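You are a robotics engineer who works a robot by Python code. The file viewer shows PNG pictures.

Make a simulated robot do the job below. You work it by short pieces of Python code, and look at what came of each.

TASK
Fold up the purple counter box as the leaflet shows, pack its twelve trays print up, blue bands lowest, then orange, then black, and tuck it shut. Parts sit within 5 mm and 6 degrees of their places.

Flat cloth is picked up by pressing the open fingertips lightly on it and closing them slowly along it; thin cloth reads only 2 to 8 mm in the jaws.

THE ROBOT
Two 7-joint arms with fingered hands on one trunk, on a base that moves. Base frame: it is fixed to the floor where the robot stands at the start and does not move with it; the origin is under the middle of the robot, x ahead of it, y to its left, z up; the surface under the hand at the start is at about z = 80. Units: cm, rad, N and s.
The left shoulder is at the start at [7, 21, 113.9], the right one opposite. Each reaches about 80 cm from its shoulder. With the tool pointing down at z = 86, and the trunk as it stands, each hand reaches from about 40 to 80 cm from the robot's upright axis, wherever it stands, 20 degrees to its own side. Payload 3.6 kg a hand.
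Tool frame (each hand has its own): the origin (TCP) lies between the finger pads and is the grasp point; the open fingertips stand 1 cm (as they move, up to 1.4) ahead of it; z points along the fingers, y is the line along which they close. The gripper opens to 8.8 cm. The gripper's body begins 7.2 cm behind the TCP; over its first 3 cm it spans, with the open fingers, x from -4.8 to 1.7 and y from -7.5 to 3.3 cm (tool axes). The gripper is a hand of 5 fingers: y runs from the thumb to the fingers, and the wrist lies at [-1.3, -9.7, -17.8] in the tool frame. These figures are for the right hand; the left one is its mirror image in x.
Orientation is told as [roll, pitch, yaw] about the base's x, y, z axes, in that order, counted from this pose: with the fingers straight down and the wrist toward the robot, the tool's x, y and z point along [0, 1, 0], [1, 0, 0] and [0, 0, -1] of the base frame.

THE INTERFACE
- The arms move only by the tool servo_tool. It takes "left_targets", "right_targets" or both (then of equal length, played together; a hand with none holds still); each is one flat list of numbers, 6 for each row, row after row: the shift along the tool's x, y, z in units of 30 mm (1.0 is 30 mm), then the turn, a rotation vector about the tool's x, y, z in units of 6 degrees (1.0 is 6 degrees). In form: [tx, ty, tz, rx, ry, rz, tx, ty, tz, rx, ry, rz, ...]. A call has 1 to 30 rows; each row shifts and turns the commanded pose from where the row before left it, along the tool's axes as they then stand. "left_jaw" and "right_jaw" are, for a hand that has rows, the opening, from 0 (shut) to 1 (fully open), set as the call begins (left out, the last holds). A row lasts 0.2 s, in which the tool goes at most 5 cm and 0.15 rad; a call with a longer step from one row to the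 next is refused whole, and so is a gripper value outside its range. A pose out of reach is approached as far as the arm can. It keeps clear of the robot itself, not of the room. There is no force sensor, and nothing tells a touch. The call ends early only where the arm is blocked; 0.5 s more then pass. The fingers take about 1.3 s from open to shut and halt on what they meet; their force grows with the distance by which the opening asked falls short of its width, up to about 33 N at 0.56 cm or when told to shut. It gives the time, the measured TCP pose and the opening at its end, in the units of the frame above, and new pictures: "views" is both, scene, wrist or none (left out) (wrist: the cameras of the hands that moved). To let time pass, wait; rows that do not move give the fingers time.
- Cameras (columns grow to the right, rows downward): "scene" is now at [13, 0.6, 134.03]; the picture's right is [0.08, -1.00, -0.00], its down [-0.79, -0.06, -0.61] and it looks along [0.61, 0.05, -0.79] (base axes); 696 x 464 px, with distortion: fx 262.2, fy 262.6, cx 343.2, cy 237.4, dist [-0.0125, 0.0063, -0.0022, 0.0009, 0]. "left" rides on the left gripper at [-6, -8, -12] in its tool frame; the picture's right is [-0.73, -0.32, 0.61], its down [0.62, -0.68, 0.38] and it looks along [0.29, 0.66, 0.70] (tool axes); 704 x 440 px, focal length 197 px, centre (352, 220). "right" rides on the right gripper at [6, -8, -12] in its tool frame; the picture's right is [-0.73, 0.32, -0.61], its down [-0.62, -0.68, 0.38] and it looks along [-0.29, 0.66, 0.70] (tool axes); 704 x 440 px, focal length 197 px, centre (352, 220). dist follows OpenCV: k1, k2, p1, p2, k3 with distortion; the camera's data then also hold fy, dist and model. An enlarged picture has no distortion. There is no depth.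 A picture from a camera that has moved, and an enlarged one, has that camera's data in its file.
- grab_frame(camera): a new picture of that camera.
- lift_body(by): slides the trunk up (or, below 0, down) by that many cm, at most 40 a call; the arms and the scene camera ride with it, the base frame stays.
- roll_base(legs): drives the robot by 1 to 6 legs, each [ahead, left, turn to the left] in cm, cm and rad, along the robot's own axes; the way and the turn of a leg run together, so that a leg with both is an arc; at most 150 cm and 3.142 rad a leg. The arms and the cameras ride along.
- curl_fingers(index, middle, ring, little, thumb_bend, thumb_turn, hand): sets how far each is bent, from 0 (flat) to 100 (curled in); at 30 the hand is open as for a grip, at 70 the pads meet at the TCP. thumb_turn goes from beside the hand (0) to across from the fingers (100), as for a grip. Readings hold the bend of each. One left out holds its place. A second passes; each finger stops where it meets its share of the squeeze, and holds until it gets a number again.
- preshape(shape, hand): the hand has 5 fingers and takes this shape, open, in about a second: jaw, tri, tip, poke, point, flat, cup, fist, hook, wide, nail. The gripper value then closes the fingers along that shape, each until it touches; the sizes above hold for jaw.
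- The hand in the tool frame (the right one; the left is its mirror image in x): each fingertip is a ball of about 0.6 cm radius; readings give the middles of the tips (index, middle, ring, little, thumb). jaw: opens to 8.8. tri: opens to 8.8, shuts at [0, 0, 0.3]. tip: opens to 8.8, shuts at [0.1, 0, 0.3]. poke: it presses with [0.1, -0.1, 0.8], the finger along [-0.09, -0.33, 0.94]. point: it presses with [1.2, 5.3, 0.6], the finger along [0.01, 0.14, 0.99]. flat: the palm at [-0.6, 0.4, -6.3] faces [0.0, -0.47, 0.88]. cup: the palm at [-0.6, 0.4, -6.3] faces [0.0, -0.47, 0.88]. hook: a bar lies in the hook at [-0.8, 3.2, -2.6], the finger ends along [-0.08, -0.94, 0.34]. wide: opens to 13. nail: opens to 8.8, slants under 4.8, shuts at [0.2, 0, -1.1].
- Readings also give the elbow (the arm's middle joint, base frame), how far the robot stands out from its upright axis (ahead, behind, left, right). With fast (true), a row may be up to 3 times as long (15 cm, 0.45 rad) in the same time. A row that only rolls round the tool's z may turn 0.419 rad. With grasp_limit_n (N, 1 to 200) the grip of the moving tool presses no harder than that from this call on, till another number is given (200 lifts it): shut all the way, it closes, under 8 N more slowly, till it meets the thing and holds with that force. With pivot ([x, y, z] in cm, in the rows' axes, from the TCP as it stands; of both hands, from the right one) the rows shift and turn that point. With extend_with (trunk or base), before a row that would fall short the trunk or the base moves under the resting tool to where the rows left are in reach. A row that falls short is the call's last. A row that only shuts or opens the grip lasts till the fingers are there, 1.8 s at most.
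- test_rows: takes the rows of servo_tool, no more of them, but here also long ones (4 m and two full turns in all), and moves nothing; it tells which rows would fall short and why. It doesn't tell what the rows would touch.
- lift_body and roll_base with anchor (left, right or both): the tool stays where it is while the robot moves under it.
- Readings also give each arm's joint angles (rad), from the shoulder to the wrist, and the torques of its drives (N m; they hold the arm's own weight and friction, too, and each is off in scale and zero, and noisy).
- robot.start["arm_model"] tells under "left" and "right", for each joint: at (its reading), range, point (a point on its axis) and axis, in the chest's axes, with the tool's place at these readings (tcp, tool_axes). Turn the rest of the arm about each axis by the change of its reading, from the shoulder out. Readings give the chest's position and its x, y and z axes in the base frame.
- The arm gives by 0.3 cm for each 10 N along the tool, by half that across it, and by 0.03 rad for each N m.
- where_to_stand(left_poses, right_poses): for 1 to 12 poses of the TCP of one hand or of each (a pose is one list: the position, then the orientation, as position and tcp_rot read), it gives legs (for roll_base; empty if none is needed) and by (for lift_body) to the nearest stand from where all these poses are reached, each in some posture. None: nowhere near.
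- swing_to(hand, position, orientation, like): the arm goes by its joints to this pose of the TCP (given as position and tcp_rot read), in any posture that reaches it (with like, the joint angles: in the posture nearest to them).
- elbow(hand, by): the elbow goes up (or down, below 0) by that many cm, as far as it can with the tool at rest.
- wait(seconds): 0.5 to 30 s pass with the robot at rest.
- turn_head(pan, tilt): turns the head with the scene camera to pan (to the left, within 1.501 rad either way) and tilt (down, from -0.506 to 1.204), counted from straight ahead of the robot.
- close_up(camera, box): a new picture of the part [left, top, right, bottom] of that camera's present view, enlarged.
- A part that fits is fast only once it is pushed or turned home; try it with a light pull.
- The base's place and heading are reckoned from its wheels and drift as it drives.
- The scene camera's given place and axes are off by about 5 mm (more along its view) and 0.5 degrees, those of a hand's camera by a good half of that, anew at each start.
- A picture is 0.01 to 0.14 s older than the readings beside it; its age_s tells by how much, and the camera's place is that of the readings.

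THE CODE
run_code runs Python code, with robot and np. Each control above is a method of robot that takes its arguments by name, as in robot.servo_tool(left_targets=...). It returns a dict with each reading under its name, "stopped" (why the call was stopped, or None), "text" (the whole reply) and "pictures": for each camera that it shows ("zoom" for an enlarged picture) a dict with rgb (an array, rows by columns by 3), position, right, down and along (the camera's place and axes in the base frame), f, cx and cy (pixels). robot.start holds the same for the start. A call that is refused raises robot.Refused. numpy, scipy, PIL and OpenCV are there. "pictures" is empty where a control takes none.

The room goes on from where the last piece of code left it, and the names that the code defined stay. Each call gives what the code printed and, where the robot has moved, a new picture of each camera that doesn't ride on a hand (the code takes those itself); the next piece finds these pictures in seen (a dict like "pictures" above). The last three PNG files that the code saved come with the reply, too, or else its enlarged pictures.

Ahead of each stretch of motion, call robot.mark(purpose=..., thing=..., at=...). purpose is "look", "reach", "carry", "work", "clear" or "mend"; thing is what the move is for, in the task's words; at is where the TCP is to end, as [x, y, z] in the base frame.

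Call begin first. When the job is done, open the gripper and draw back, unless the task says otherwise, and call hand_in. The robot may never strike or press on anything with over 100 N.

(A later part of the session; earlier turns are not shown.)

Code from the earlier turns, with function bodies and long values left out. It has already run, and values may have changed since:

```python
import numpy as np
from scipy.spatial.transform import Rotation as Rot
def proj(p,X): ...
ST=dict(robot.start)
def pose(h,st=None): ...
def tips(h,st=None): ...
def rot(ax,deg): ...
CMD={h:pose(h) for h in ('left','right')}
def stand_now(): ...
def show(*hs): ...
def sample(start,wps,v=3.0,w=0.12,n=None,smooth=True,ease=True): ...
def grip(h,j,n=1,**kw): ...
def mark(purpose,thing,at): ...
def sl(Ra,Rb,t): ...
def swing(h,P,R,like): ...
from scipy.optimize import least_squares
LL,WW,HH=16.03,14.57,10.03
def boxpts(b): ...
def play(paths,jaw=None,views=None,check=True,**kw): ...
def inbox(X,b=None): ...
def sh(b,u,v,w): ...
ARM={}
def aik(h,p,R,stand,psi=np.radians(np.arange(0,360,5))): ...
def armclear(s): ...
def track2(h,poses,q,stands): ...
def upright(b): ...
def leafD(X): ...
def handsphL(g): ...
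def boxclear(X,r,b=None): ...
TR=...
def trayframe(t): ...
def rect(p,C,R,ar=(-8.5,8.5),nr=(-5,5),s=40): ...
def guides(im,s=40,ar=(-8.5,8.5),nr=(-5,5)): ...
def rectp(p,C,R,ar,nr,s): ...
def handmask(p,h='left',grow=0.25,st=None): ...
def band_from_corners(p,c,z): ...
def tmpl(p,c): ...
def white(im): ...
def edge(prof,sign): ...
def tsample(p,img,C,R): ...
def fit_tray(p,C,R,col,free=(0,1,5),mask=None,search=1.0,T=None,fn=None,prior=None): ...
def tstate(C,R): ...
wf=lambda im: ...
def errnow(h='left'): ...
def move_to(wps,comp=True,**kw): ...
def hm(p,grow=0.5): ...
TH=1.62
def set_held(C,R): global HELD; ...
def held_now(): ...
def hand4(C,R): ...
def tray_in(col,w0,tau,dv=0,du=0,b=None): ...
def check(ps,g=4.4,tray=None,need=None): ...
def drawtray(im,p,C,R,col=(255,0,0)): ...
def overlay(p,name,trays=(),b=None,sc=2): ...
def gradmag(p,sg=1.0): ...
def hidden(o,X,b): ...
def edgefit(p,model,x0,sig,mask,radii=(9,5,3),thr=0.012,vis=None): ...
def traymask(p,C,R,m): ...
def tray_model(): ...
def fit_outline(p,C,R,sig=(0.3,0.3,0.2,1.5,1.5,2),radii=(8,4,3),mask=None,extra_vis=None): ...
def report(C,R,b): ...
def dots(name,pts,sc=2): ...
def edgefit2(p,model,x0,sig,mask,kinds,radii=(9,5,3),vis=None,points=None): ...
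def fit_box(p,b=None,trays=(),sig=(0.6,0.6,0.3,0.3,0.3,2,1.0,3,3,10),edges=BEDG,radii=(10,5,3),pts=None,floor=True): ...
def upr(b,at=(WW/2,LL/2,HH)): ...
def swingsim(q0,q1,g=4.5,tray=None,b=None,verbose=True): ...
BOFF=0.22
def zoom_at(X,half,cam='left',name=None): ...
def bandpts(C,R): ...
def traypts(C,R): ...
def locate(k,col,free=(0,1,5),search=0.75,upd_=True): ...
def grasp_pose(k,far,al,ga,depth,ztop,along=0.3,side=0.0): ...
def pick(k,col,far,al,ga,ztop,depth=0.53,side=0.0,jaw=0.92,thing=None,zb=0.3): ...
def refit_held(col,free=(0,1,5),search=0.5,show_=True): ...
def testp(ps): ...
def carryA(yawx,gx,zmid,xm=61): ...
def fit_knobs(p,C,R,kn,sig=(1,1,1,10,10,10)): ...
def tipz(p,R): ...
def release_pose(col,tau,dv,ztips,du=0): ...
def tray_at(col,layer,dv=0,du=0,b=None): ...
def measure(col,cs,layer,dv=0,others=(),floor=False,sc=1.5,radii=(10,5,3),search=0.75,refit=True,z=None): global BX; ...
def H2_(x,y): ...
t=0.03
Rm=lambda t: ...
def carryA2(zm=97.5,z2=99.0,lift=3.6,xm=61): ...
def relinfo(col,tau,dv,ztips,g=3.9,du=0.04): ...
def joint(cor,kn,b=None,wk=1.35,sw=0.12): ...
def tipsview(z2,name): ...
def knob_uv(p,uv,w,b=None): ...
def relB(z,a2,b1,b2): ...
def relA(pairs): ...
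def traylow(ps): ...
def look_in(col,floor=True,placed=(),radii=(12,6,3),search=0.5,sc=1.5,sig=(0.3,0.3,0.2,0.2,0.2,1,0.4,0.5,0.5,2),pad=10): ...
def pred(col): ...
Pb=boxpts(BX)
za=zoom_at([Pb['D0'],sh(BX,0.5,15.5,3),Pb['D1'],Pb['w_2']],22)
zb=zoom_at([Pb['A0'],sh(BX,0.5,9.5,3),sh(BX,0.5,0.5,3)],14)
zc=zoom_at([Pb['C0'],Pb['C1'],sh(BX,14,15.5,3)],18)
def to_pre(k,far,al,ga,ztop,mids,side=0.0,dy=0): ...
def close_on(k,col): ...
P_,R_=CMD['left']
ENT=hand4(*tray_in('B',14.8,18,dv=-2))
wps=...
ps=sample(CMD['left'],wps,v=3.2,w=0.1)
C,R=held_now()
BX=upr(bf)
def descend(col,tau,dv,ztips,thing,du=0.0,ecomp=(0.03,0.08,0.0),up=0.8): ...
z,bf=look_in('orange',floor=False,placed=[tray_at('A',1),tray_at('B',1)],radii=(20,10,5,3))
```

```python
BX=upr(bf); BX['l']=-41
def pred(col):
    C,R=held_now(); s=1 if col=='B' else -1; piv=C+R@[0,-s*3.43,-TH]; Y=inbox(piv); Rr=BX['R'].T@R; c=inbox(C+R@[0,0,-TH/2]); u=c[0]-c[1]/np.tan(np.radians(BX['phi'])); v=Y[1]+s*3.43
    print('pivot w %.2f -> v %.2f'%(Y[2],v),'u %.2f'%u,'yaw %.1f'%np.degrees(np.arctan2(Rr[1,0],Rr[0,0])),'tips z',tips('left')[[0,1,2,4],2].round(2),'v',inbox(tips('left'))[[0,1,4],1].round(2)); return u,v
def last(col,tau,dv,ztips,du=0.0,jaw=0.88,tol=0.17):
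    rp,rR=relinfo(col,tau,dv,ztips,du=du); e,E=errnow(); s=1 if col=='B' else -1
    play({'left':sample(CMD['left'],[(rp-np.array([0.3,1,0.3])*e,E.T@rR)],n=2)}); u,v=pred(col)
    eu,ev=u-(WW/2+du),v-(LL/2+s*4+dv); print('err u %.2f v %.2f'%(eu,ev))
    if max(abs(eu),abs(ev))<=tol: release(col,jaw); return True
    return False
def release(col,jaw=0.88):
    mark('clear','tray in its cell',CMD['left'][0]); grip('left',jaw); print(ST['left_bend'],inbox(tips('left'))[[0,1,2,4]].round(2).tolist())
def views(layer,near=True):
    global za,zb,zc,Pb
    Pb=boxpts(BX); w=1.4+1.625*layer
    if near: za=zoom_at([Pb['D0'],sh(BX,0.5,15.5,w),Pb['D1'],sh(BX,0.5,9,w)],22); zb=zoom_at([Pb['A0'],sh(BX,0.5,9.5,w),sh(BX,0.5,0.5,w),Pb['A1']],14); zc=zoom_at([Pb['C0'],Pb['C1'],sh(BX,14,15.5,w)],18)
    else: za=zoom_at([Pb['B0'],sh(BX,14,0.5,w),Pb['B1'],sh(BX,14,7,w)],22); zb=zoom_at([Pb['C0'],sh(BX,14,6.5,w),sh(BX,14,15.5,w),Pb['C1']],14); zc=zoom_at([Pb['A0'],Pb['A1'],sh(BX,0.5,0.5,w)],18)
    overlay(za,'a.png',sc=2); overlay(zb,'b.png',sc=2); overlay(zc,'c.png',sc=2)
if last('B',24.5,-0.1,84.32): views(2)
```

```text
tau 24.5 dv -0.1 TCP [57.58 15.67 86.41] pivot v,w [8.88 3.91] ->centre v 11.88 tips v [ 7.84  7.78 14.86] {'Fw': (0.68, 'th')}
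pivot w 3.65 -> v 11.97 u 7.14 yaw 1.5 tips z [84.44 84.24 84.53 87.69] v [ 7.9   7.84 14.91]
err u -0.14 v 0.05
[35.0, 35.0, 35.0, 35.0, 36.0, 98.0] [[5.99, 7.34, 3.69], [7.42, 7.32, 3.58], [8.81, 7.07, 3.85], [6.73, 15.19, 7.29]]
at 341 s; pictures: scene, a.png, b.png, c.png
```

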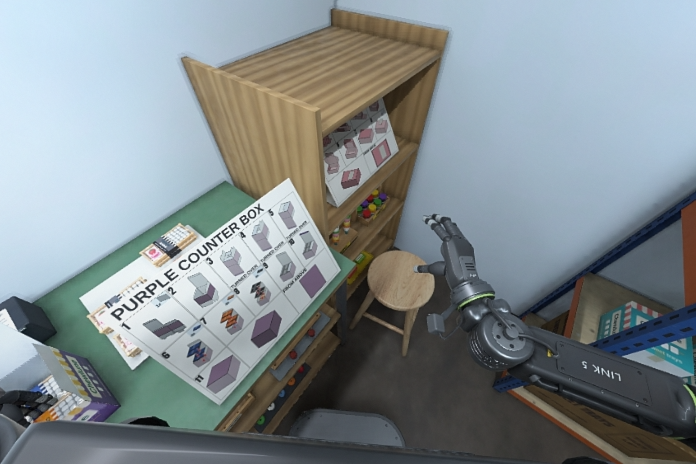

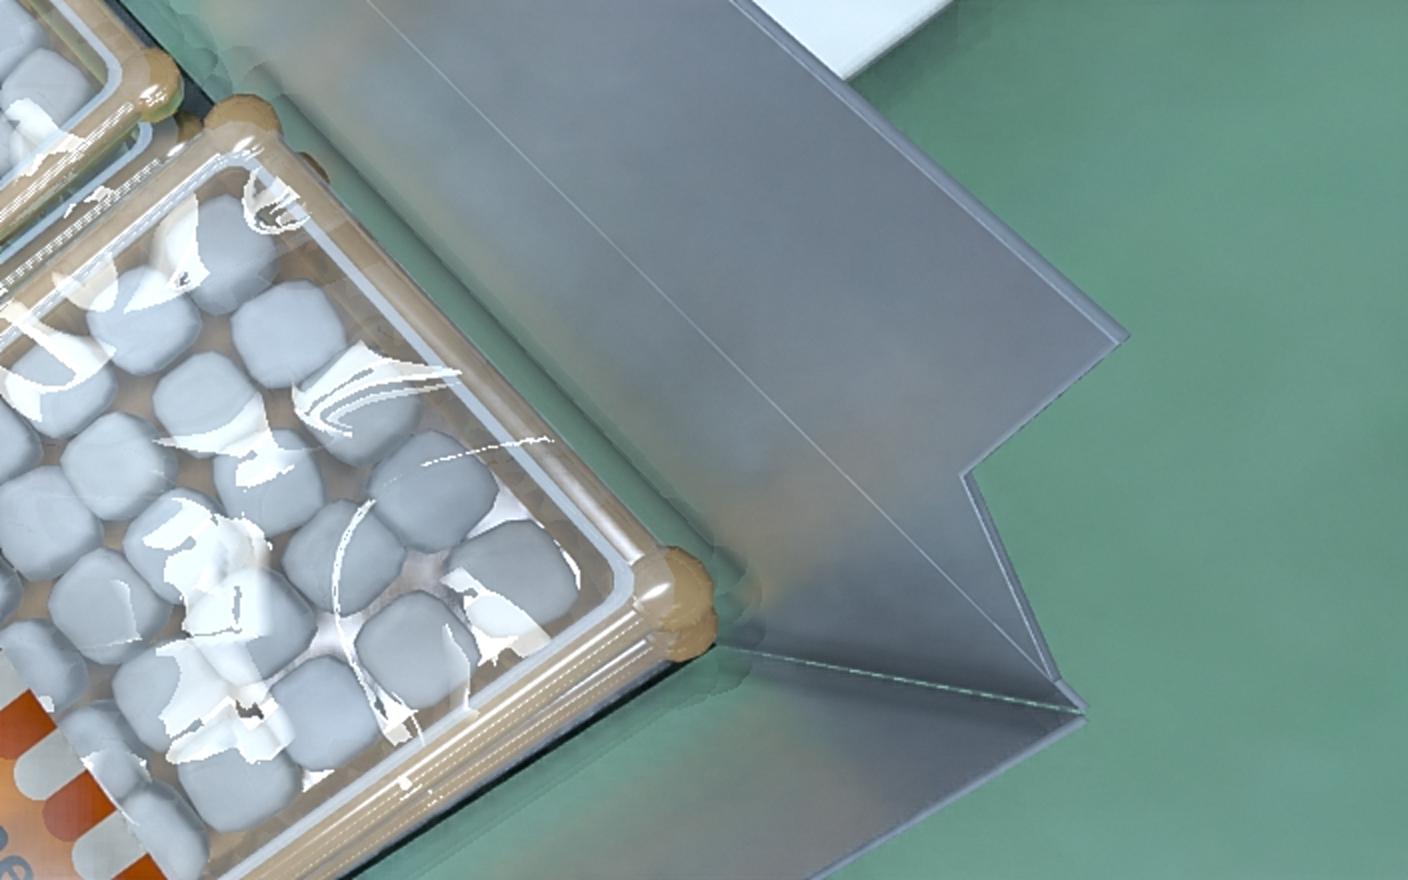

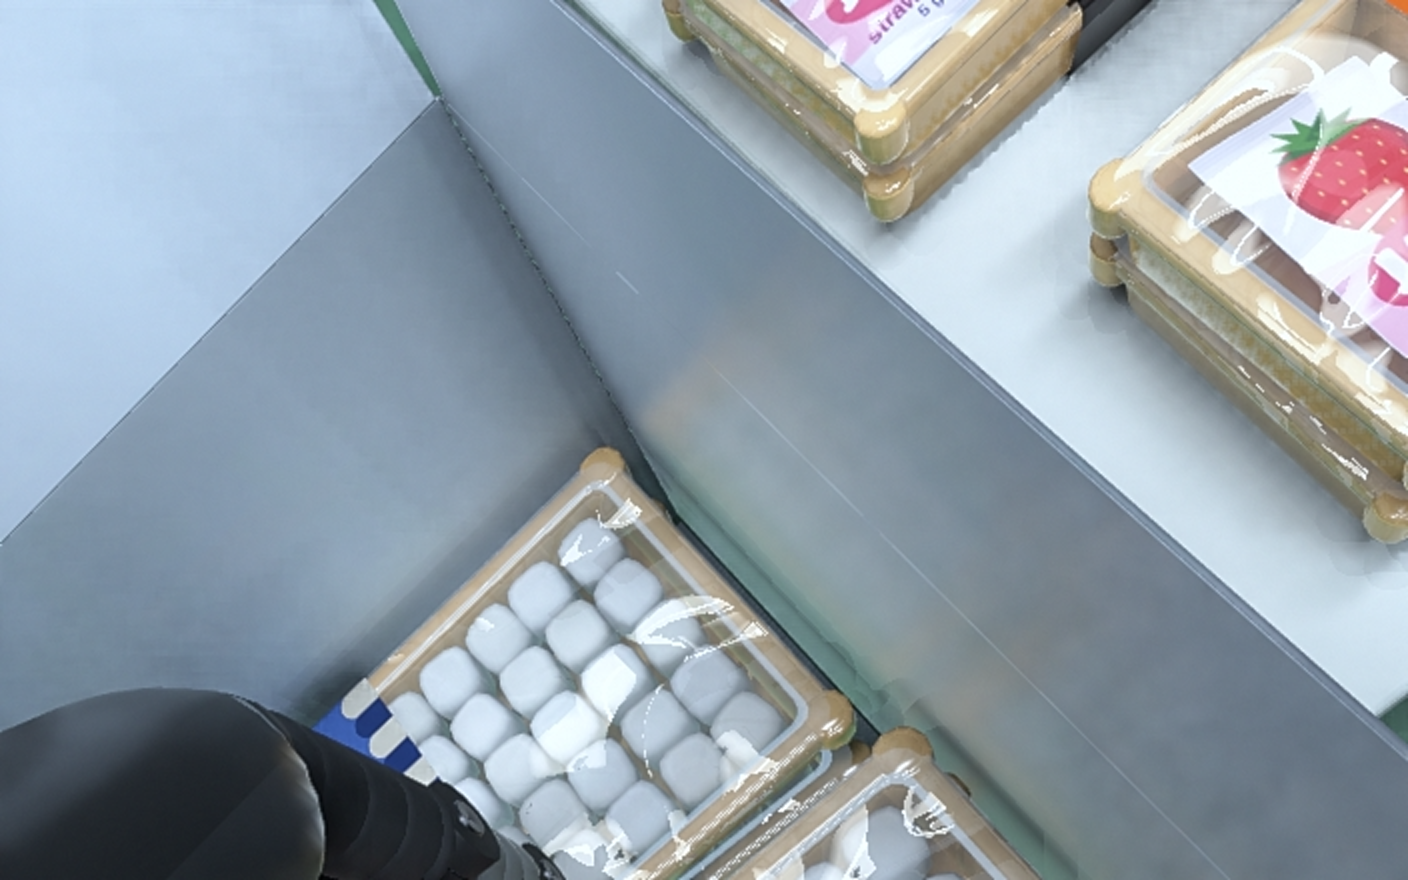

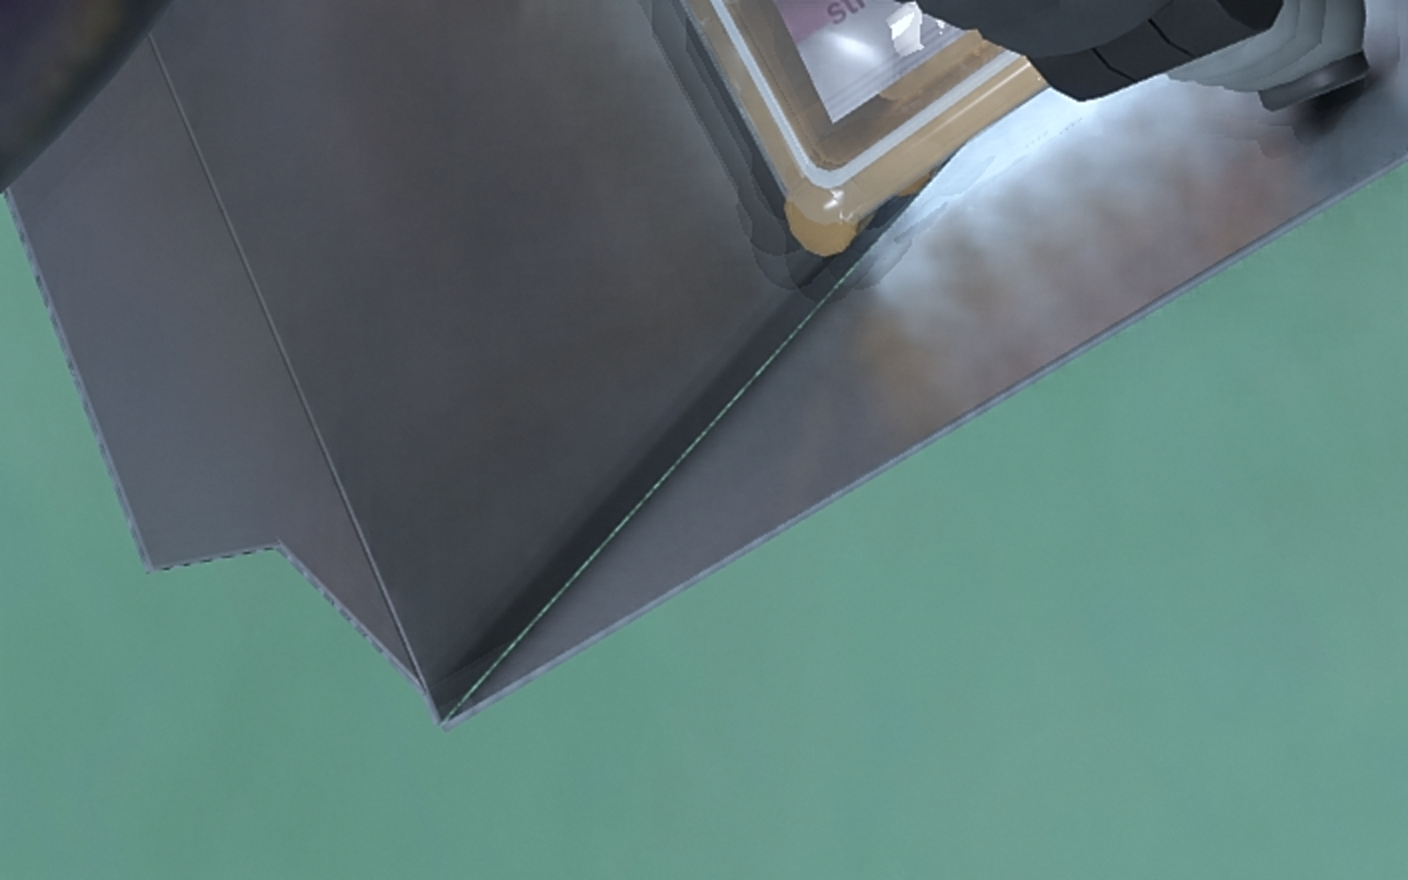

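```python
cor=[(za,(t,LL-t,0.0),H2_(718,645)),(za,(t,LL-t,HH),H2_(1078,713)),(zc,(WW-t,LL-t,HH),H2_(443,721)),(zb,(t,t,HH),H2_(440,98))]
kn=[('B3',za,(-1,1),H2_(672,588)),('B3',za,(-1,-1),H2_(242,131)),('B3',zc,(1,1),H2_(821,217)),('A2',za,(-1,1),H2_(148,80)),('A2',zb,(-1,-1),H2_(602,468))]
bj=joint(cor,kn); print(bj['p'],bj['phi'])
```

```text
[ 0.08  0.09 -0.13  0.02 -0.21  0.25 -0.01 -0.01] {'A2': array([7.46, 3.62, 2.02]), 'B3': array([ 7.2 , 11.82,  2.23])}
[ 0.1 -0.1 -0.1  0.   0.1  0.1 -0.  -0.  -0.4  0.2  0.5 -0.5 -0.   0.2 -0.4 -0.2  0.6  0.3  0.7  0.8]
[68.26  8.14 80.37] 92.13604268383956
at 341 s; pictures: none, as the robot has not moved
```

```python
BX=upr(bj); BX['l']=-41
TR['orNL']=[60.85,-5.15,84.05,-3.2]
p,R=CMD['left']
for al,ga in ((-3,1.5),(0,1.5),(3,1.5)):
    Pg,Rg,d=grasp_pose('orNL',True,al,ga,0.55,83.75); Ppre=Pg+[0,0,6.5]
    qb=np.array([1.3,1.4,-1.9,1.2,-0.9,1.3,0.6])
    o=track2('left',[(Ppre,Rg)]*4+[(Ppre+(Pg-Ppre)*k/4,Rg) for k in range(1,6)],qb,stand_now()); q1=o[3]['q']; print(al,q1.round(2),[(round(float(x['c']),1),round(float(x['m']),2),round(float(x['err']),1)) for x in o[3::2]])
Pg,Rg,d=grasp_pose('orNL',True,0,1.5,0.55,83.75); Ppre=Pg+[0,0,6.5]; q1=track2('left',[(Ppre,Rg)]*4,qb,stand_now())[-1]['q']
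for top in ([60,15,99],[61,12,101],[63,6,101],[63,2,100]):
    ps=sample(CMD['left'],[(p+[0.45,0,2],R),(p+[1.3,-0.2,7],R),(np.array([60,14.5,97.]),R),(np.array(top,float),R@rot([1,0,0],-5))],v=3.5); o=check(ps,4.5); print(top); swingsim(o[-1]['q'],q1,verbose=(top[0]==61))
```

```text
-3 [ 1.31  1.51 -1.9   1.5  -1.03  1.3   0.71] [(10.2, 0.11, 2.9), (10.0, 0.06, 0.0), (8.7, 0.12, 0.0)]
0 [ 1.32  1.51 -1.9   1.52 -1.07  1.3   0.78] [(9.8, 0.11, 3.5), (9.6, 0.04, 0.0), (8.4, 0.1, 0.0)]
3 [ 1.32  1.5  -1.9   1.54 -1.11  1.3   0.84] [(9.5, 0.11, 4.2), (8.8, 0.11, 2.4), (8.1, 0.07, 0.0)]
rows 5 {'N': (2.8, 'litP+', 0), 'Fw': (0.5, 'th', 0), 'n': (2.6, 'litP+', 0)} arm: m 0.19 clr 18.3 err 0.0 [ 1.15  2.38 -1.76  1.99  1.55 -0.7   0.63] [ 35.  30. 134.]
[60, 15, 99]
{'T': (7.8, 'idx', np.float64(0.08)), 'Kw': (6.6, 'mid', np.float64(0.04)), 'w': (4.0, 'th', np.float64(0.25)), 'n': (7.4, 'lit', np.float64(0.0)), 'l': (0.4, 'ring', np.float64(0.21)), 'stacks': (4.2, 'mid', np.float64(1.0))}
rows 6 {'N': (2.8, 'litP+', 0), 'Fw': (0.5, 'th', 0), 'n': (2.5, 'litP+', 0)} arm: m 0.23 clr 18.3 err 0.0 [ 1.13  2.34 -1.66  2.01  1.54 -0.77  0.72] [ 36.  29. 134.]
[61, 12, 101]
0.0 [ 61.  12. 101.] [-0.33 -0.07 -0.94] [ 0.94 -0.09 -0.33]
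0.17 [ 69.8   7.5 101. ] [ 0.07 -0.01 -1.  ] [ 0.91 -0.41  0.07]
0.33 [ 73.4  -0.4 102. ] [ 0.36 -0.12 -0.93] [ 0.57 -0.76  0.32]
0.5 [ 71.   -8.4 101.4] [ 0.43 -0.32 -0.84] [ 0.02 -0.93  0.36]
0.67 [ 65.  -12.6  98. ] [ 0.31 -0.44 -0.84] [-0.53 -0.81  0.23]
0.83 [ 59.9 -11.   93. ] [ 0.15 -0.35 -0.92] [-0.9  -0.44  0.02]
1.0 [59.5 -5.2 89.5] [ 0.11 -0.05 -0.99] [-0.99  0.05 -0.11]
{'w': (5.0, 'idx', np.float64(0.04)), 'l': (1.6, 'ring', np.float64(0.17)), 'stacks': (4.2, 'mid', np.float64(1.0))}
rows 8 {'N': (2.8, 'litP+', 0), 'Fw': (0.4, 'th', 0), 'n': (2.5, 'litP+', 0)} arm: m 0.27 clr 16.6 err 0.0 [ 1.1   2.18 -1.56  2.01  1.46 -0.84  0.92] [ 40.  27. 133.]
[63, 6, 101]
{'w': (4.4, 'ring', np.float64(0.0)), 'l': (3.3, 'lit', np.float64(0.08)), 'stacks': (4.2, 'mid', np.float64(1.0))}
rows 9 {'N': (2.8, 'litP+', 0), 'Fw': (0.4, 'th', 0), 'w': (2.6, 'idx', 5), 'n': (2.5, 'litP+', 0)} arm: m 0.27 clr 13.7 err 0.0 [ 1.09  2.08 -1.53  2.02  1.37 -0.88  1.07] [ 43.  26. 132.]
[63, 2, 100]
{'w': (5.2, 'lit', np.float64(0.0)), 'l': (5.5, 'lit', np.float64(0.04)), 'leaf': (7.1, 'cam', np.float64(0.46)), 'stacks': (4.2, 'mid', np.float64(1.0))}
at 341 s; pictures: none, as the robot has not moved
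```

```python
Pg,Rg,d=grasp_pose('orNL',True,-2,2.0,0.55,83.75); print(d)
for ga in (2,5,8):
  for dz in (5,6.5):
    Rp=Rg@rot([1,0,0],ga-2); Ppre=Pg+[0,0,dz]; s=aik('left',Ppre,Rp,stand_now()); ok=(s['q'][:,5]>0); i=np.argmax(np.where(ok,np.minimum(s['m'],(armclear(s)-4)/10),-9)); q1=s['q'][i]
    o=track2('left',[(Ppre+(Pg-Ppre)*k/5,sl(Rp,Rg,k/5)) for k in range(0,6)],q1,stand_now()); print(ga,dz,q1.round(2),round(s['m'][i],2),[(round(float(x['c']),1),round(float(x['m']),2),round(float(x['err']),1)) for x in o[1::2]])
```

```text
[ 0.72  0.62  0.29 -0.87  0.31]
2 5 [ 1.7   0.46  2.44  1.34  0.81  1.29 -0.41] 0.13 [(9.1, 0.11, 0.0), (8.0, 0.07, 0.0), (6.8, 0.03, 0.0)]
2 6.5 [ 1.74  0.44  2.41  1.37  0.8   1.3  -0.42] 0.11 [(9.8, 0.12, 0.0), (8.3, 0.08, 0.0), (6.7, 0.03, 0.0)]
5 5 [ 1.72  0.43  2.42  1.4   0.85  1.23 -0.45] 0.14 [(9.0, 0.13, 0.0), (7.9, 0.09, 0.0), (6.6, 0.05, 0.0)]
5 6.5 [-0.97  1.97  0.    1.43 -0.57  1.12  0.45] 0.18 [(11.5, 0.08, 0.0), (11.7, 0.08, 5.3), (9.3, 0.08, 5.1)]
8 5 [ 1.69  0.36  2.35  1.46  0.98  1.21 -0.53] 0.2 [(8.3, 0.18, 0.0), (7.2, 0.14, 0.0), (5.9, 0.09, 0.0)]
8 6.5 [-0.89  1.92 -0.01  1.49 -0.68  1.07  0.54] 0.26 [(11.2, 0.13, 0.0), (11.8, 0.02, 5.3), (9.8, 0.02, 4.5)]
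at 341 s; pictures: none, as the robot has not moved
```

```python
for ga in (5,8,11):
  for dz in (5,6.5):
    Rp=Rg@rot([1,0,0],ga-2); Ppre=Pg+[0,0,dz]; s=aik('left',Ppre,Rp,stand_now(),psi=np.radians(np.arange(0,360,2))); ok=(s['q'][:,5]>0)&(s['q'][:,2]<-1)&(s['q'][:,0]>0.5); i=np.argmax(np.where(ok,np.minimum(s['m'],(armclear(s)-4)/10),-9)); q1=s['q'][i]
    o=track2('left',[(Ppre+(Pg-Ppre)*k/5,sl(Rp,Rg,k/5)) for k in range(0,6)],q1,stand_now()); print(ga,dz,q1.round(2),round(s['m'][i],2),[(round(float(x['c']),1),round(float(x['m']),2),round(float(x['err']),1)) for x in o[1::2]],o[-1]['q'].round(2))
print(ARM['left']['rg'])
```

```text
5 5 [ 1.72  1.41 -2.42  1.4  -0.94  1.28  0.64] 0.14 [(10.3, 0.14, 0.0), (9.7, 0.14, 0.0), (9.0, 0.15, 0.0)] [ 1.48  1.24 -2.42  1.2  -0.7   1.21  0.45]
5 6.5 [ 1.74  1.45 -2.37  1.43 -0.99  1.33  0.68] 0.08 [(10.7, 0.12, 0.0), (9.9, 0.16, 0.0), (8.9, 0.17, 0.0)] [ 1.46  1.25 -2.4   1.2  -0.71  1.21  0.46]
8 5 [ 1.68  1.45 -2.34  1.46 -1.03  1.25  0.7 ] 0.17 [(10.0, 0.18, 0.0), (9.6, 0.2, 0.0), (8.9, 0.2, 0.0)] [ 1.44  1.25 -2.36  1.2  -0.73  1.22  0.47]
8 6.5 [ 1.85  1.48 -2.46  1.49 -1.05  1.29  0.73] 0.11 [(10.4, 0.09, 0.0), (10.0, 0.07, 0.0), (9.0, 0.09, 0.0)] [ 1.51  1.23 -2.47  1.2  -0.67  1.19  0.44]
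11 5 [ 1.54  1.5  -2.16  1.52 -1.12  1.23  0.77] 0.19 [(9.6, 0.19, 0.0), (9.4, 0.19, 0.0), (8.8, 0.17, 0.0)] [ 1.34  1.28 -2.21  1.2  -0.8   1.25  0.5 ]
11 6.5 [ 1.73  1.52 -2.29  1.55 -1.14  1.27  0.79] 0.14 [(10.0, 0.17, 0.0), (9.7, 0.2, 0.0), (8.9, 0.2, 0.0)] [ 1.44  1.25 -2.35  1.2  -0.73  1.22  0.47]
[[-1.15  2.97]
 [-0.4   2.57]
 [-2.57  2.57]
 [ 0.03  2.51]
 [-2.86  2.86]
 [-1.41  1.41]
 [-3.    3.  ]]
at 341 s; pictures: none, as the robot has not moved
```

```python
Rp=Rg@rot([1,0,0],8); Ppre=Pg+[0,0,6.2]; q1=track2('left',[(Ppre,Rp)]*4,[1.6,1.5,-2.22,1.52,-1.1,1.25,0.76],stand_now())[-1]['q']; print(q1.round(2))
p,R=CMD['left']
ps=sample(CMD['left'],[(p+[0.45,0,2],R),(p+[1.3,-0.2,7],R),(np.array([60,14,97.6]),R),(np.array([62.5,5,100.5]),R@rot([1,0,0],-6))],v=3.5); o=check(ps,4.5,need={'*':0.35}); res=swingsim(o[-1]['q'],q1)
assert min(v[0] for v in res.values())>2
mark('reach','second orange tray',Ppre); play({'left':ps})
res=swingsim(np.array(ST['left_joint angles']),q1,verbose=False); assert min(v[0] for v in res.values())>2
swing('left',Ppre,Rp,q1); show('left')
zz,C2,R2=locate('orNL','orange')
z=zoom_at(np.vstack([traypts(*trayframe(TR['orNL'])),tips('left')]),15); overlay(z,'a.png',[trayframe(TR['orNL']),trayframe(TR['bkML'])],sc=1)
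```

```text
[ 1.62  1.51 -2.2   1.53 -1.12  1.28  0.77]
rows 8 {'N': (2.8, 'litP+', 0), 'Fw': (0.4, 'th', 0), 'n': (2.5, 'litP+', 0)} arm: m 0.27 clr 15.2 err 0.0 [ 1.1   2.17 -1.57  2.04  1.39 -0.83  1.  ] [ 41.  27. 133.]
0.0 [ 62.5   5.  100.5] [-0.32 -0.07 -0.95] [ 0.95 -0.09 -0.31]
0.17 [ 69.7  -0.1 100.3] [ 0.04 -0.1  -0.99] [ 0.9  -0.43  0.08]
0.33 [ 71.8  -7.  101. ] [ 0.29 -0.22 -0.93] [ 0.56 -0.75  0.35]
0.5 [ 68.9 -13.1 100.3] [ 0.36 -0.37 -0.86] [ 0.01 -0.92  0.4 ]
0.67 [ 63.5 -15.3  96.9] [ 0.28 -0.44 -0.85] [-0.55 -0.8   0.24]
0.83 [ 59.7 -12.1  92.3] [ 0.17 -0.34 -0.93] [-0.91 -0.42 -0.01]
1.0 [60.9 -4.9 89.7] [ 0.17 -0.05 -0.98] [-0.98  0.08 -0.17]
{'w': (4.1, 'ring', np.float64(0.0)), 'l': (4.0, 'lit', np.float64(0.08)), 'leaf': (6.7, 'cam', np.float64(0.46)), 'stacks': (4.1, 'mid', np.float64(1.0))}
{'T': (7.9, 'ring', np.float64(0.0)), 'w': (4.0, 'ring', np.float64(0.0)), 'l': (3.8, 'lit', np.float64(0.08)), 'leaf': (6.7, 'cam', np.float64(0.42)), 'stacks': (3.8, 'mid', np.float64(1.0))}
left p [60.93 -4.85 89.77] z [ 0.17 -0.06 -0.98] y [-0.98  0.07 -0.17] err [0.06 0.   0.02] 0.5deg gap 7.9 q [ 1.19  1.54 -1.75  1.53 -1.14  1.29  0.78]
orNL [60.8, -5.34, 84.05, -3.1] ncc 0.90 seen 1.00
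at 346 s; pictures: scene, a.png
```

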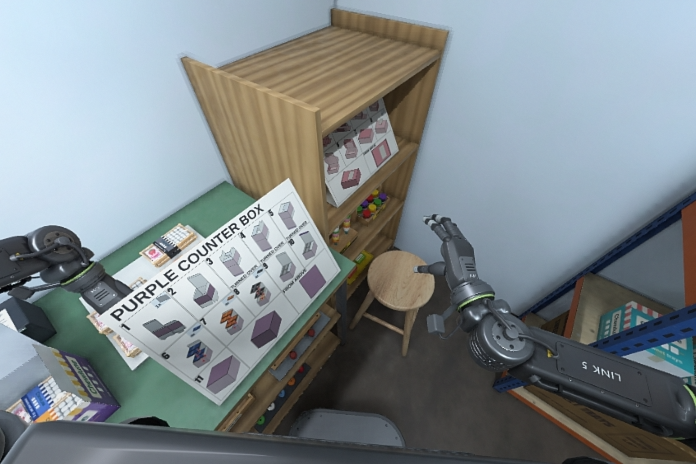

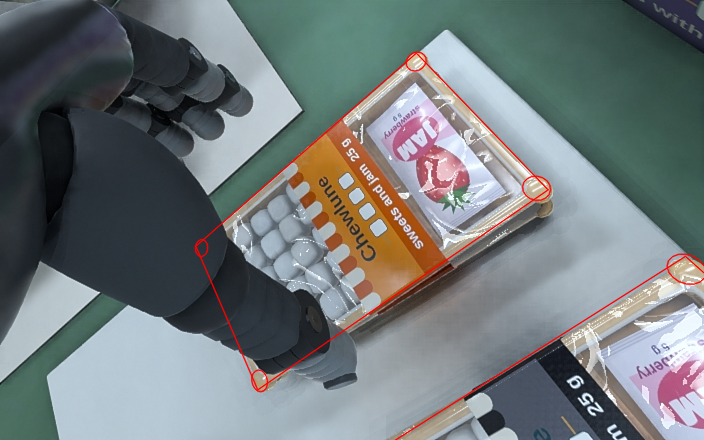

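```python
def pick2(k,col,far,al,ga,ztop,depth=0.53,side=0.0,jaw=0.9,thing=None,dry=False):
    P,Rg,d=grasp_pose(k,far,al,ga,depth,ztop,side=side); e,E=errnow(); e[2]=0; R0=CMD['left'][1]; Rg=E.T@Rg
    ps=sample(CMD['left'],[(P+[0,0,2.0]-e,sl(R0,Rg,0.65)),(P-e,Rg)],v=1.9); o=check(ps,4.6); print(d,[(round(float(x['m']),2),round(float(x['err']),1)) for x in o],testp(ps))
    if dry or max(x['err'] for x in o)>0.3: print('not moved'); return
    mark('reach',thing or col+' tray',P); play({'left':ps},jaw={'left':jaw})
    p,_=pose('left'); print('off',(p-P).round(2),'depths',(ztop-tips('left')[:,2]).round(2))
    if np.abs(p-P)[2]>0.22 or np.abs(p-P)[:2].max()>0.35: print('NOT CLOSED'); return
    close_on(k,col); print(np.array(ST['left_fingertips'])[[0,1,2,4]].round(2).tolist(), HELD[0].round(2))
pick2('orNL','orange',True,-2,2.0,83.75,depth=0.6,side=-0.05,thing='second orange tray')
```

```text
rows 5 {} arm: m 0.11 clr 8.4 err 0.0 [ 1.06  1.31 -1.81  1.2  -0.95  1.31  0.57] [ 54.   9. 121.]
[ 0.77  0.67  0.34 -0.82  0.36] [(0.12, 0.0), (0.13, 0.0), (0.13, 0.0), (0.12, 0.0), (0.11, 0.0)] every row is in reach
off [ 0.07  0.07 -0.01] depths [ 0.84  0.82  0.36 -1.08  0.33]
gap 6.85 band [-0.02  0.1 ] 0.83 0.58
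[[-0.57, 3.91, 0.35], [0.84, 3.87, 0.31], [2.28, 3.81, 0.04], [-0.04, -3.89, 0.28]] [ 0.4   0.22 -0.58]
at 349 s; pictures: scene, a.png
```

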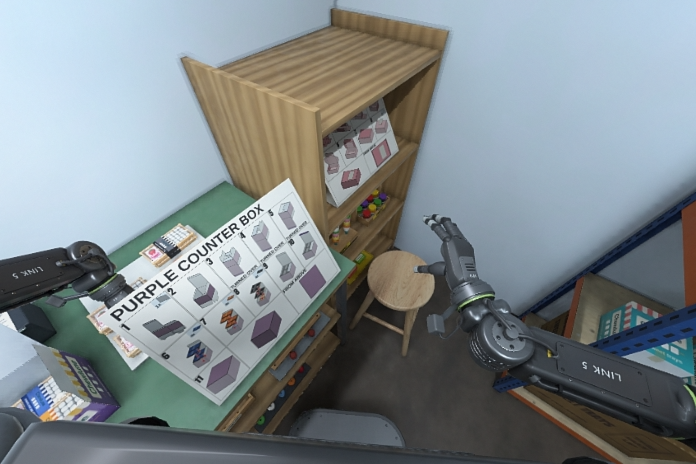

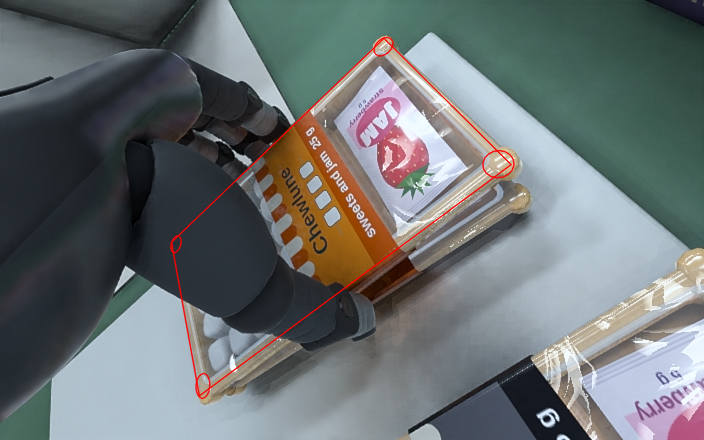

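```python
P_,R_=CMD['left']; ENT=hand4(*tray_in('A',15.0,25,dv=1.6))
def carryNL(yx=10,gx=3):
    Rm=lambda t:rot([0,0,1],yx*t)@ENT[1]@rot([1,0,0],gx*t)
    return [(P_+[0,0,2.8],sl(R_,Rm(1),0.12)),(P_*[1,1,0]+[0.1,0.3,91.5],sl(R_,Rm(1),0.62)),(np.array([61.2,-1.5,97.6]),Rm(1)),(np.array([61.6,6,99.0]),Rm(0.6)),(ENT[0]+[-0.2,-3.5,0.9],Rm(0.25)),ENT]
ps=sample(CMD['left'],carryNL(),v=3.0,w=0.1); o=check(ps,3.9,tray=HELD); print(testp(ps)); print([round(float(x['m']),2) for x in o]); print(traylow(ps)[:3])
check(ps,3.9,tray=HELD,need={'*':0.5})
mark('carry','second orange tray',ENT[0]); play({'left':ps}); show('left')
z,bf=look_in('orange',floor=False,placed=[tray_at('A',1),tray_at('B',2)],radii=(16,8,4,3))
C,R=held_now(); report(C,R,BX)
```

```text
rows 13 {'w': (1.1, 'tray', 12)} arm: m 0.12 clr 9.0 err 0.0 [ 1.28  2.18 -1.75  1.8  -1.39  1.28  0.52] [ 40.  28. 130.]
every row is in reach
[0.12, 0.16, 0.19, 0.21, 0.18, 0.15, 0.14, 0.13, 0.13, 0.13, 0.13, 0.13, 0.14]
[([60.5, -5.4], 84.0), ([60.5, -5.4], 86.0), ([60.5, -5.3], 87.7)]
rows 13 {'w': (1.1, 'tray', 12)} arm: m 0.12 clr 9.0 err 0.0 [ 1.28  2.18 -1.75  1.8  -1.39  1.28  0.52] [ 40.  28. 130.]
left p [62.7  16.03 97.85] z [ 0.46 -0.05 -0.89] y [-0.89  0.06 -0.46] err [0.1  0.08 0.  ] 0.2deg gap 6.59 q [ 1.08  2.17 -1.67  1.79 -1.29  1.16  0.47]
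band [ 0.05 -0.08] 0.94 0.60
tray fit d [ 0.21 -0.32 -0.04  0.27  0.5  -0.89] med 0.22 inl 0.88 n 41
box fit d [-0.13  0.27  0.05 -0.09  0.    0.39 -0.11  0.   -0.09  0.57] med 0.39 inl 0.89 [34, 0, 2]
centre uvw [ 7.28  6.   18.01] gapT [0.16 0.35] gapN [0.37 0.18] yaw 0.1 roll -24.7 pitch -0.1 phi 92.0
centre uvw [ 7.59  6.15 18.05] gapT [0.49 0.64] gapN [ 0.04 -0.12] yaw 0.5 roll -24.7 pitch -0.2 phi 92.1
at 352 s; pictures: scene, a.png, b.png
```

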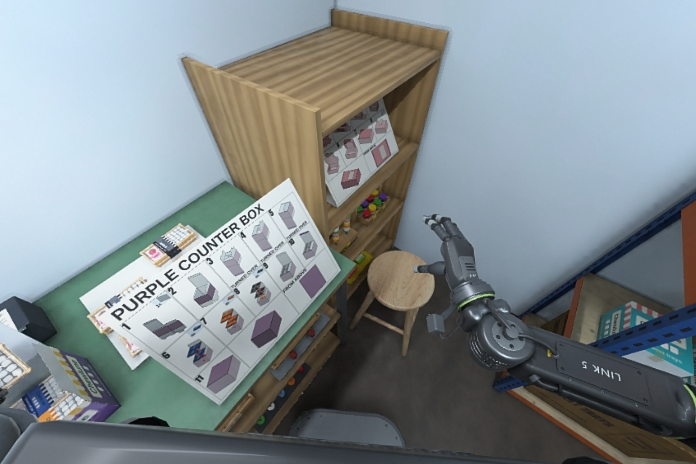

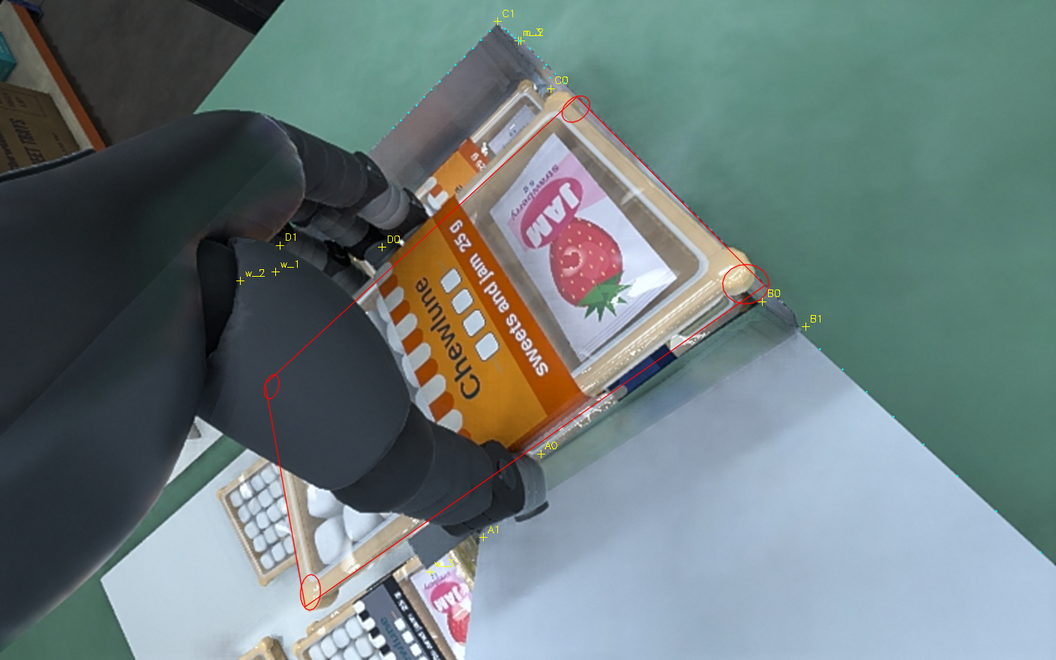

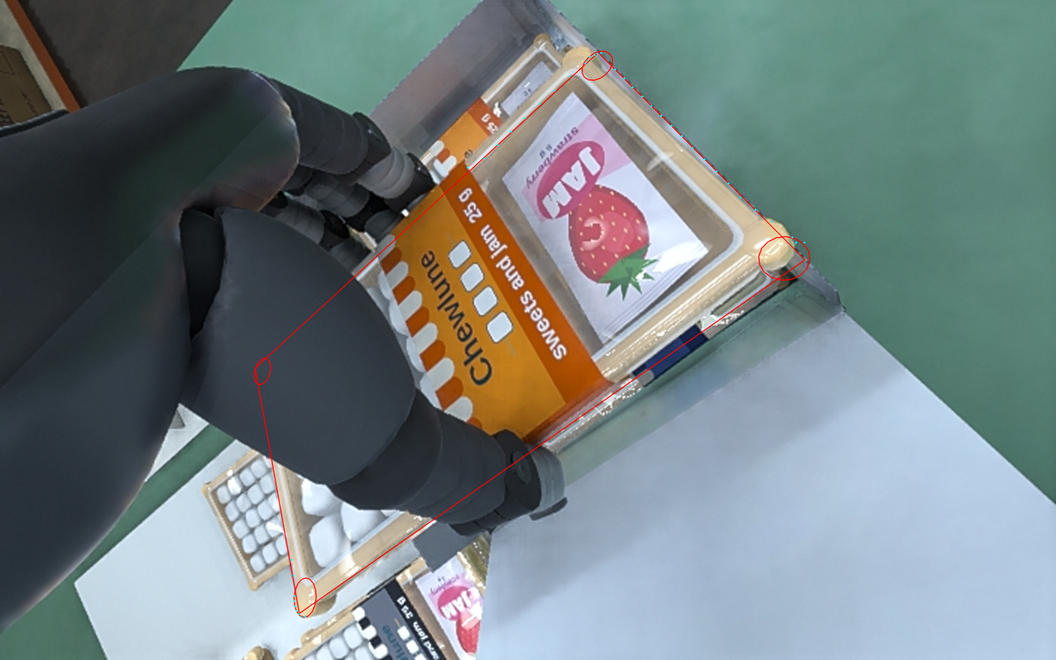

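```python
C,R=held_now(); Pb=boxpts(BX)
za=zoom_at([Pb['B1'],Pb['B0'],C+R@[6.63,-3.18,0]],20); overlay(za,'a.png',sc=2)
zb=zoom_at([Pb['C1'],Pb['n_3'],C+R@[6.63,3.18,0]],16); overlay(zb,'b.png',sc=2)
zc=zoom_at([Pb['A1'],C+R@[-6.63,-3.18,0]],18); overlay(zc,'c.png',sc=2)
```

```text
at 352 s; pictures: a.png, b.png, c.png
```

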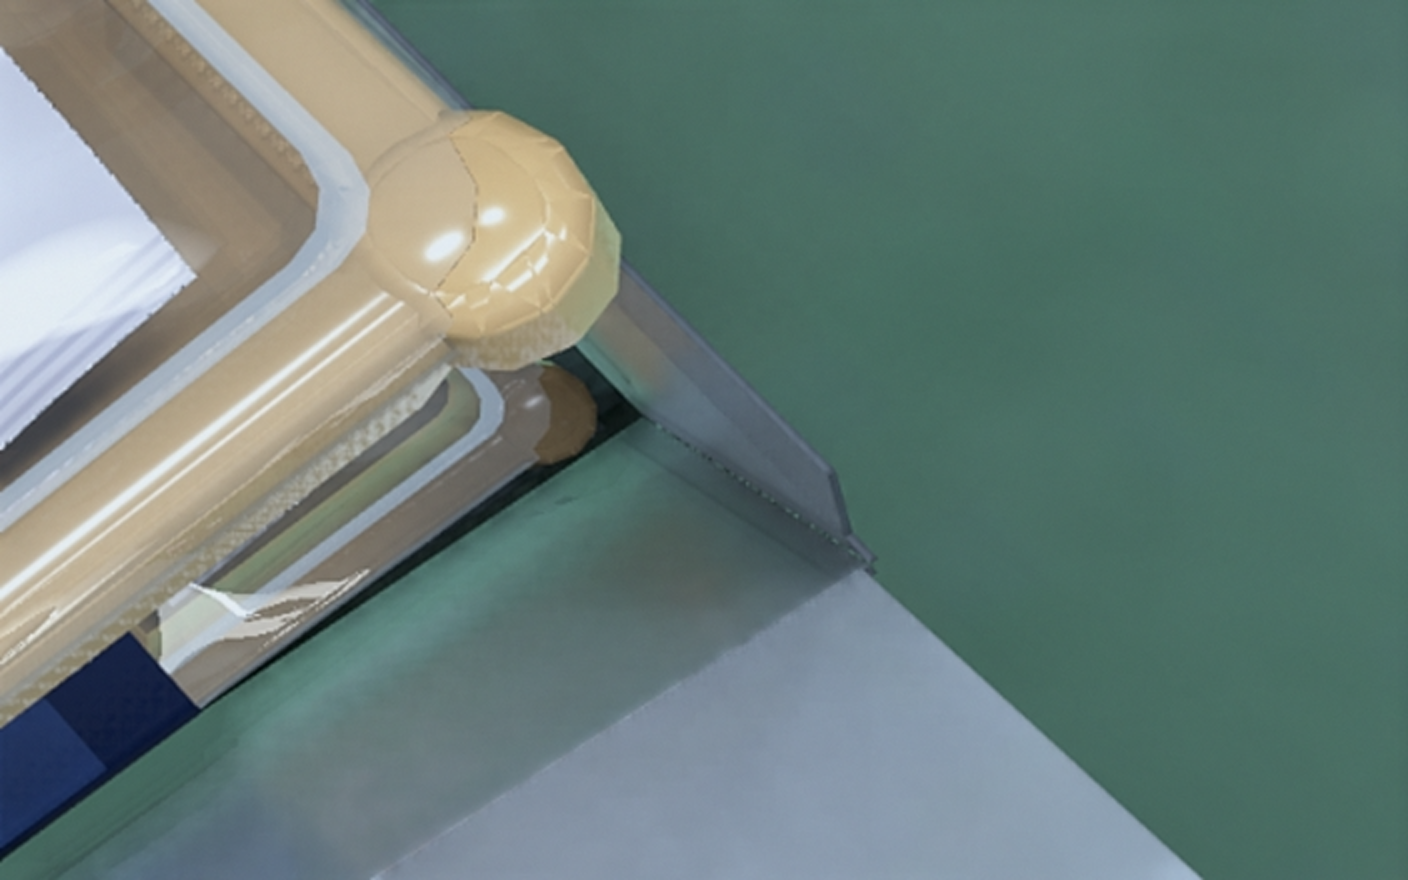

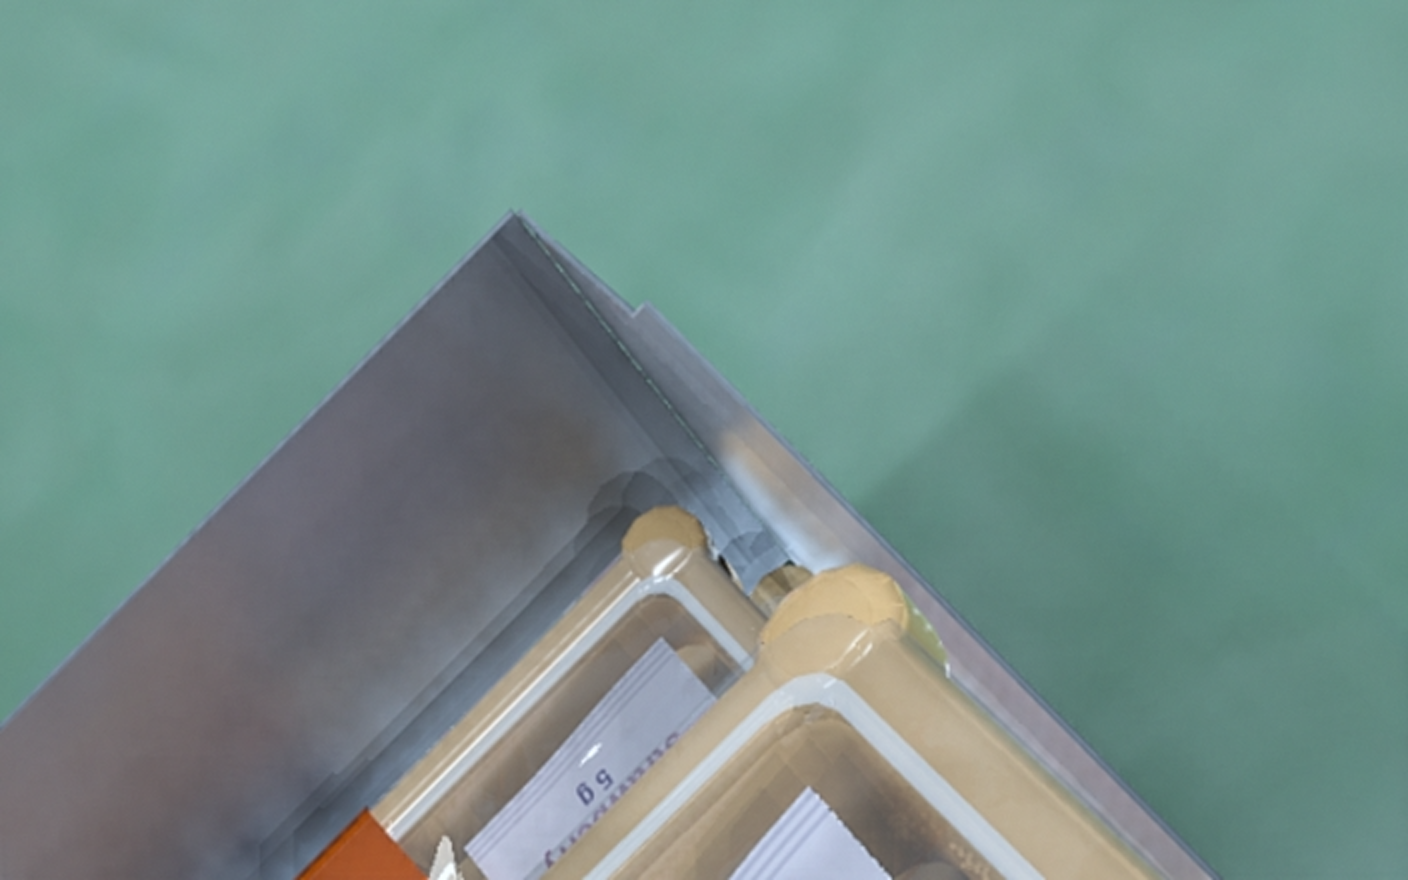

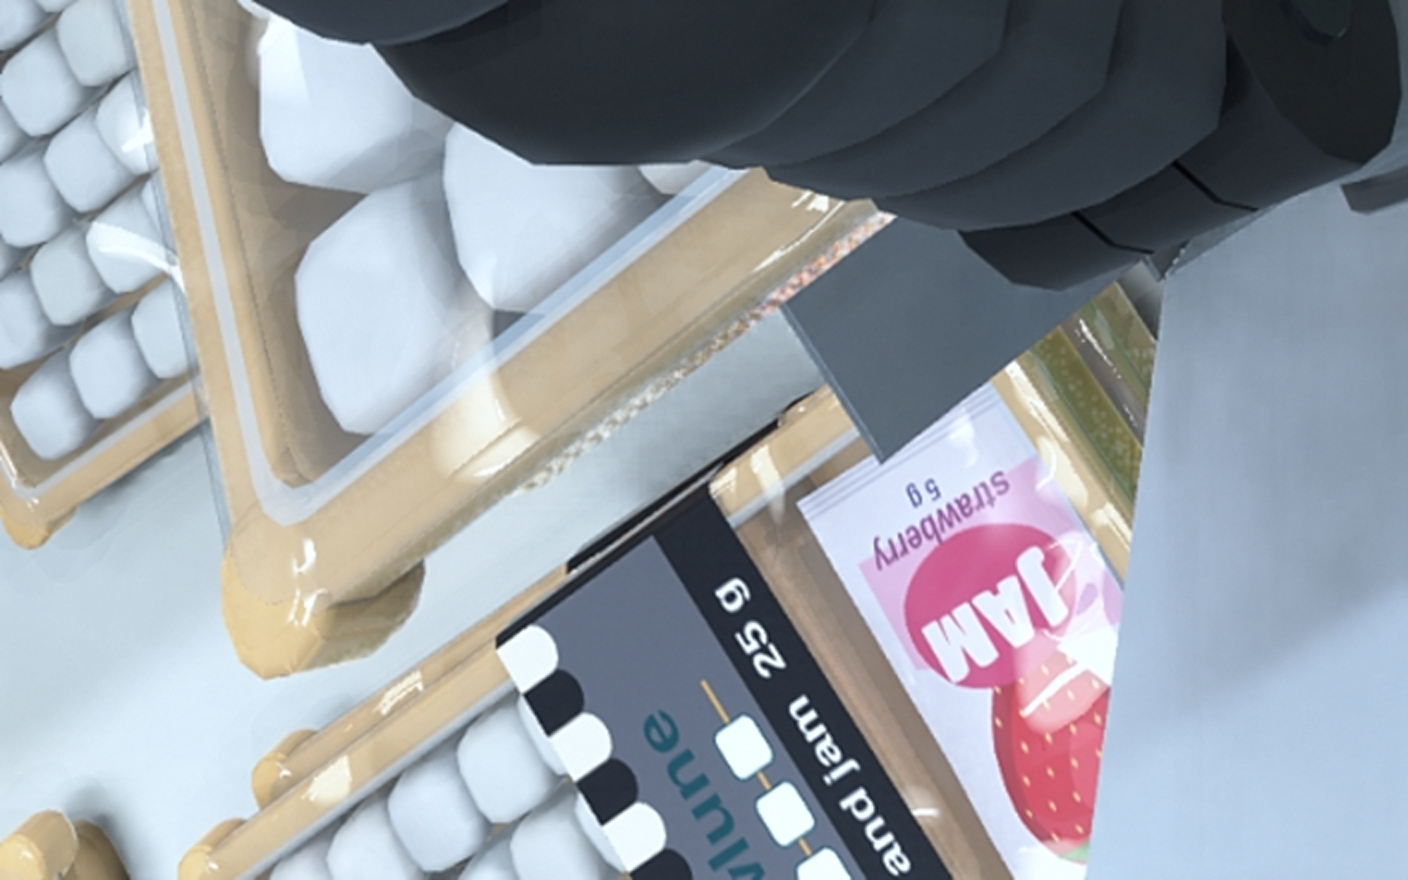

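```python
def knobs3(obs,C,R,sig=(0.5,0.5,0.15,1.5,3,3)):
    def mk(x): return C+R@x[:3],R@Rot.from_rotvec(np.radians(x[3:])).as_matrix()
    def res(x): C2,R2=mk(x); return np.r_[np.concatenate([(proj(p,C2+R2@np.array([a*6.63,n*3.18,-0.1]))[0]-uv)/3 for p,(a,n),uv in obs]),x/np.array(sig)]
    s=least_squares(res,np.zeros(6)); print('knobs',s.x.round(2),s.fun[:-6].round(1)); return mk(s.x)
C,R=knobs3([(za,(1,-1),H2_(481,222)),(zb,(1,1),H2_(834,625)),(zc,(-1,-1),H2_(277,592))],*held_now()); set_held(C,R)
cor=[(za,(WW-t,t,0.0),H2_(643,415)),(za,(WW-t,t,HH),H2_(865,562)),(zb,(WW-t,LL-t,HH),H2_(517,216)),(zc,(t,t,HH),H2_(1165,276))]
kn=[('A2',za,(1,-1),H2_(548,412)),('B3',zb,(1,1),H2_(665,543))]
bj=joint(cor,kn); print(bj['p'],bj['phi']); report(C,R,bj); print(HELD[0])
```

```text
knobs [-0.11  0.13  0.16  0.49 -1.06  1.78] [-0.1 -0.   0.1  0.2  0.1 -0.1]
[-0.14  0.2  -0.09  0.07  0.06 -0.21  0.06 -0.  ] {'A2': array([7.34, 3.94, 1.  ]), 'B3': array([ 6.96, 12.05,  1.  ])}
[ 0.1 -0.4 -0.  -0.1  0.2  0.2 -0.3  0.2  0.   0.   0.   0.   0.  -0. ]
[68.05  8.32 80.25] 92.19660692115772
centre uvw [ 7.32  6.2  18.23] gapT [0.32 0.26] gapN [0.2  0.26] yaw 2.8 roll -24.2 pitch -0.1 phi 92.2
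[ 0.24 -0.05 -0.69]
at 352 s; pictures: none, as the robot has not moved
```

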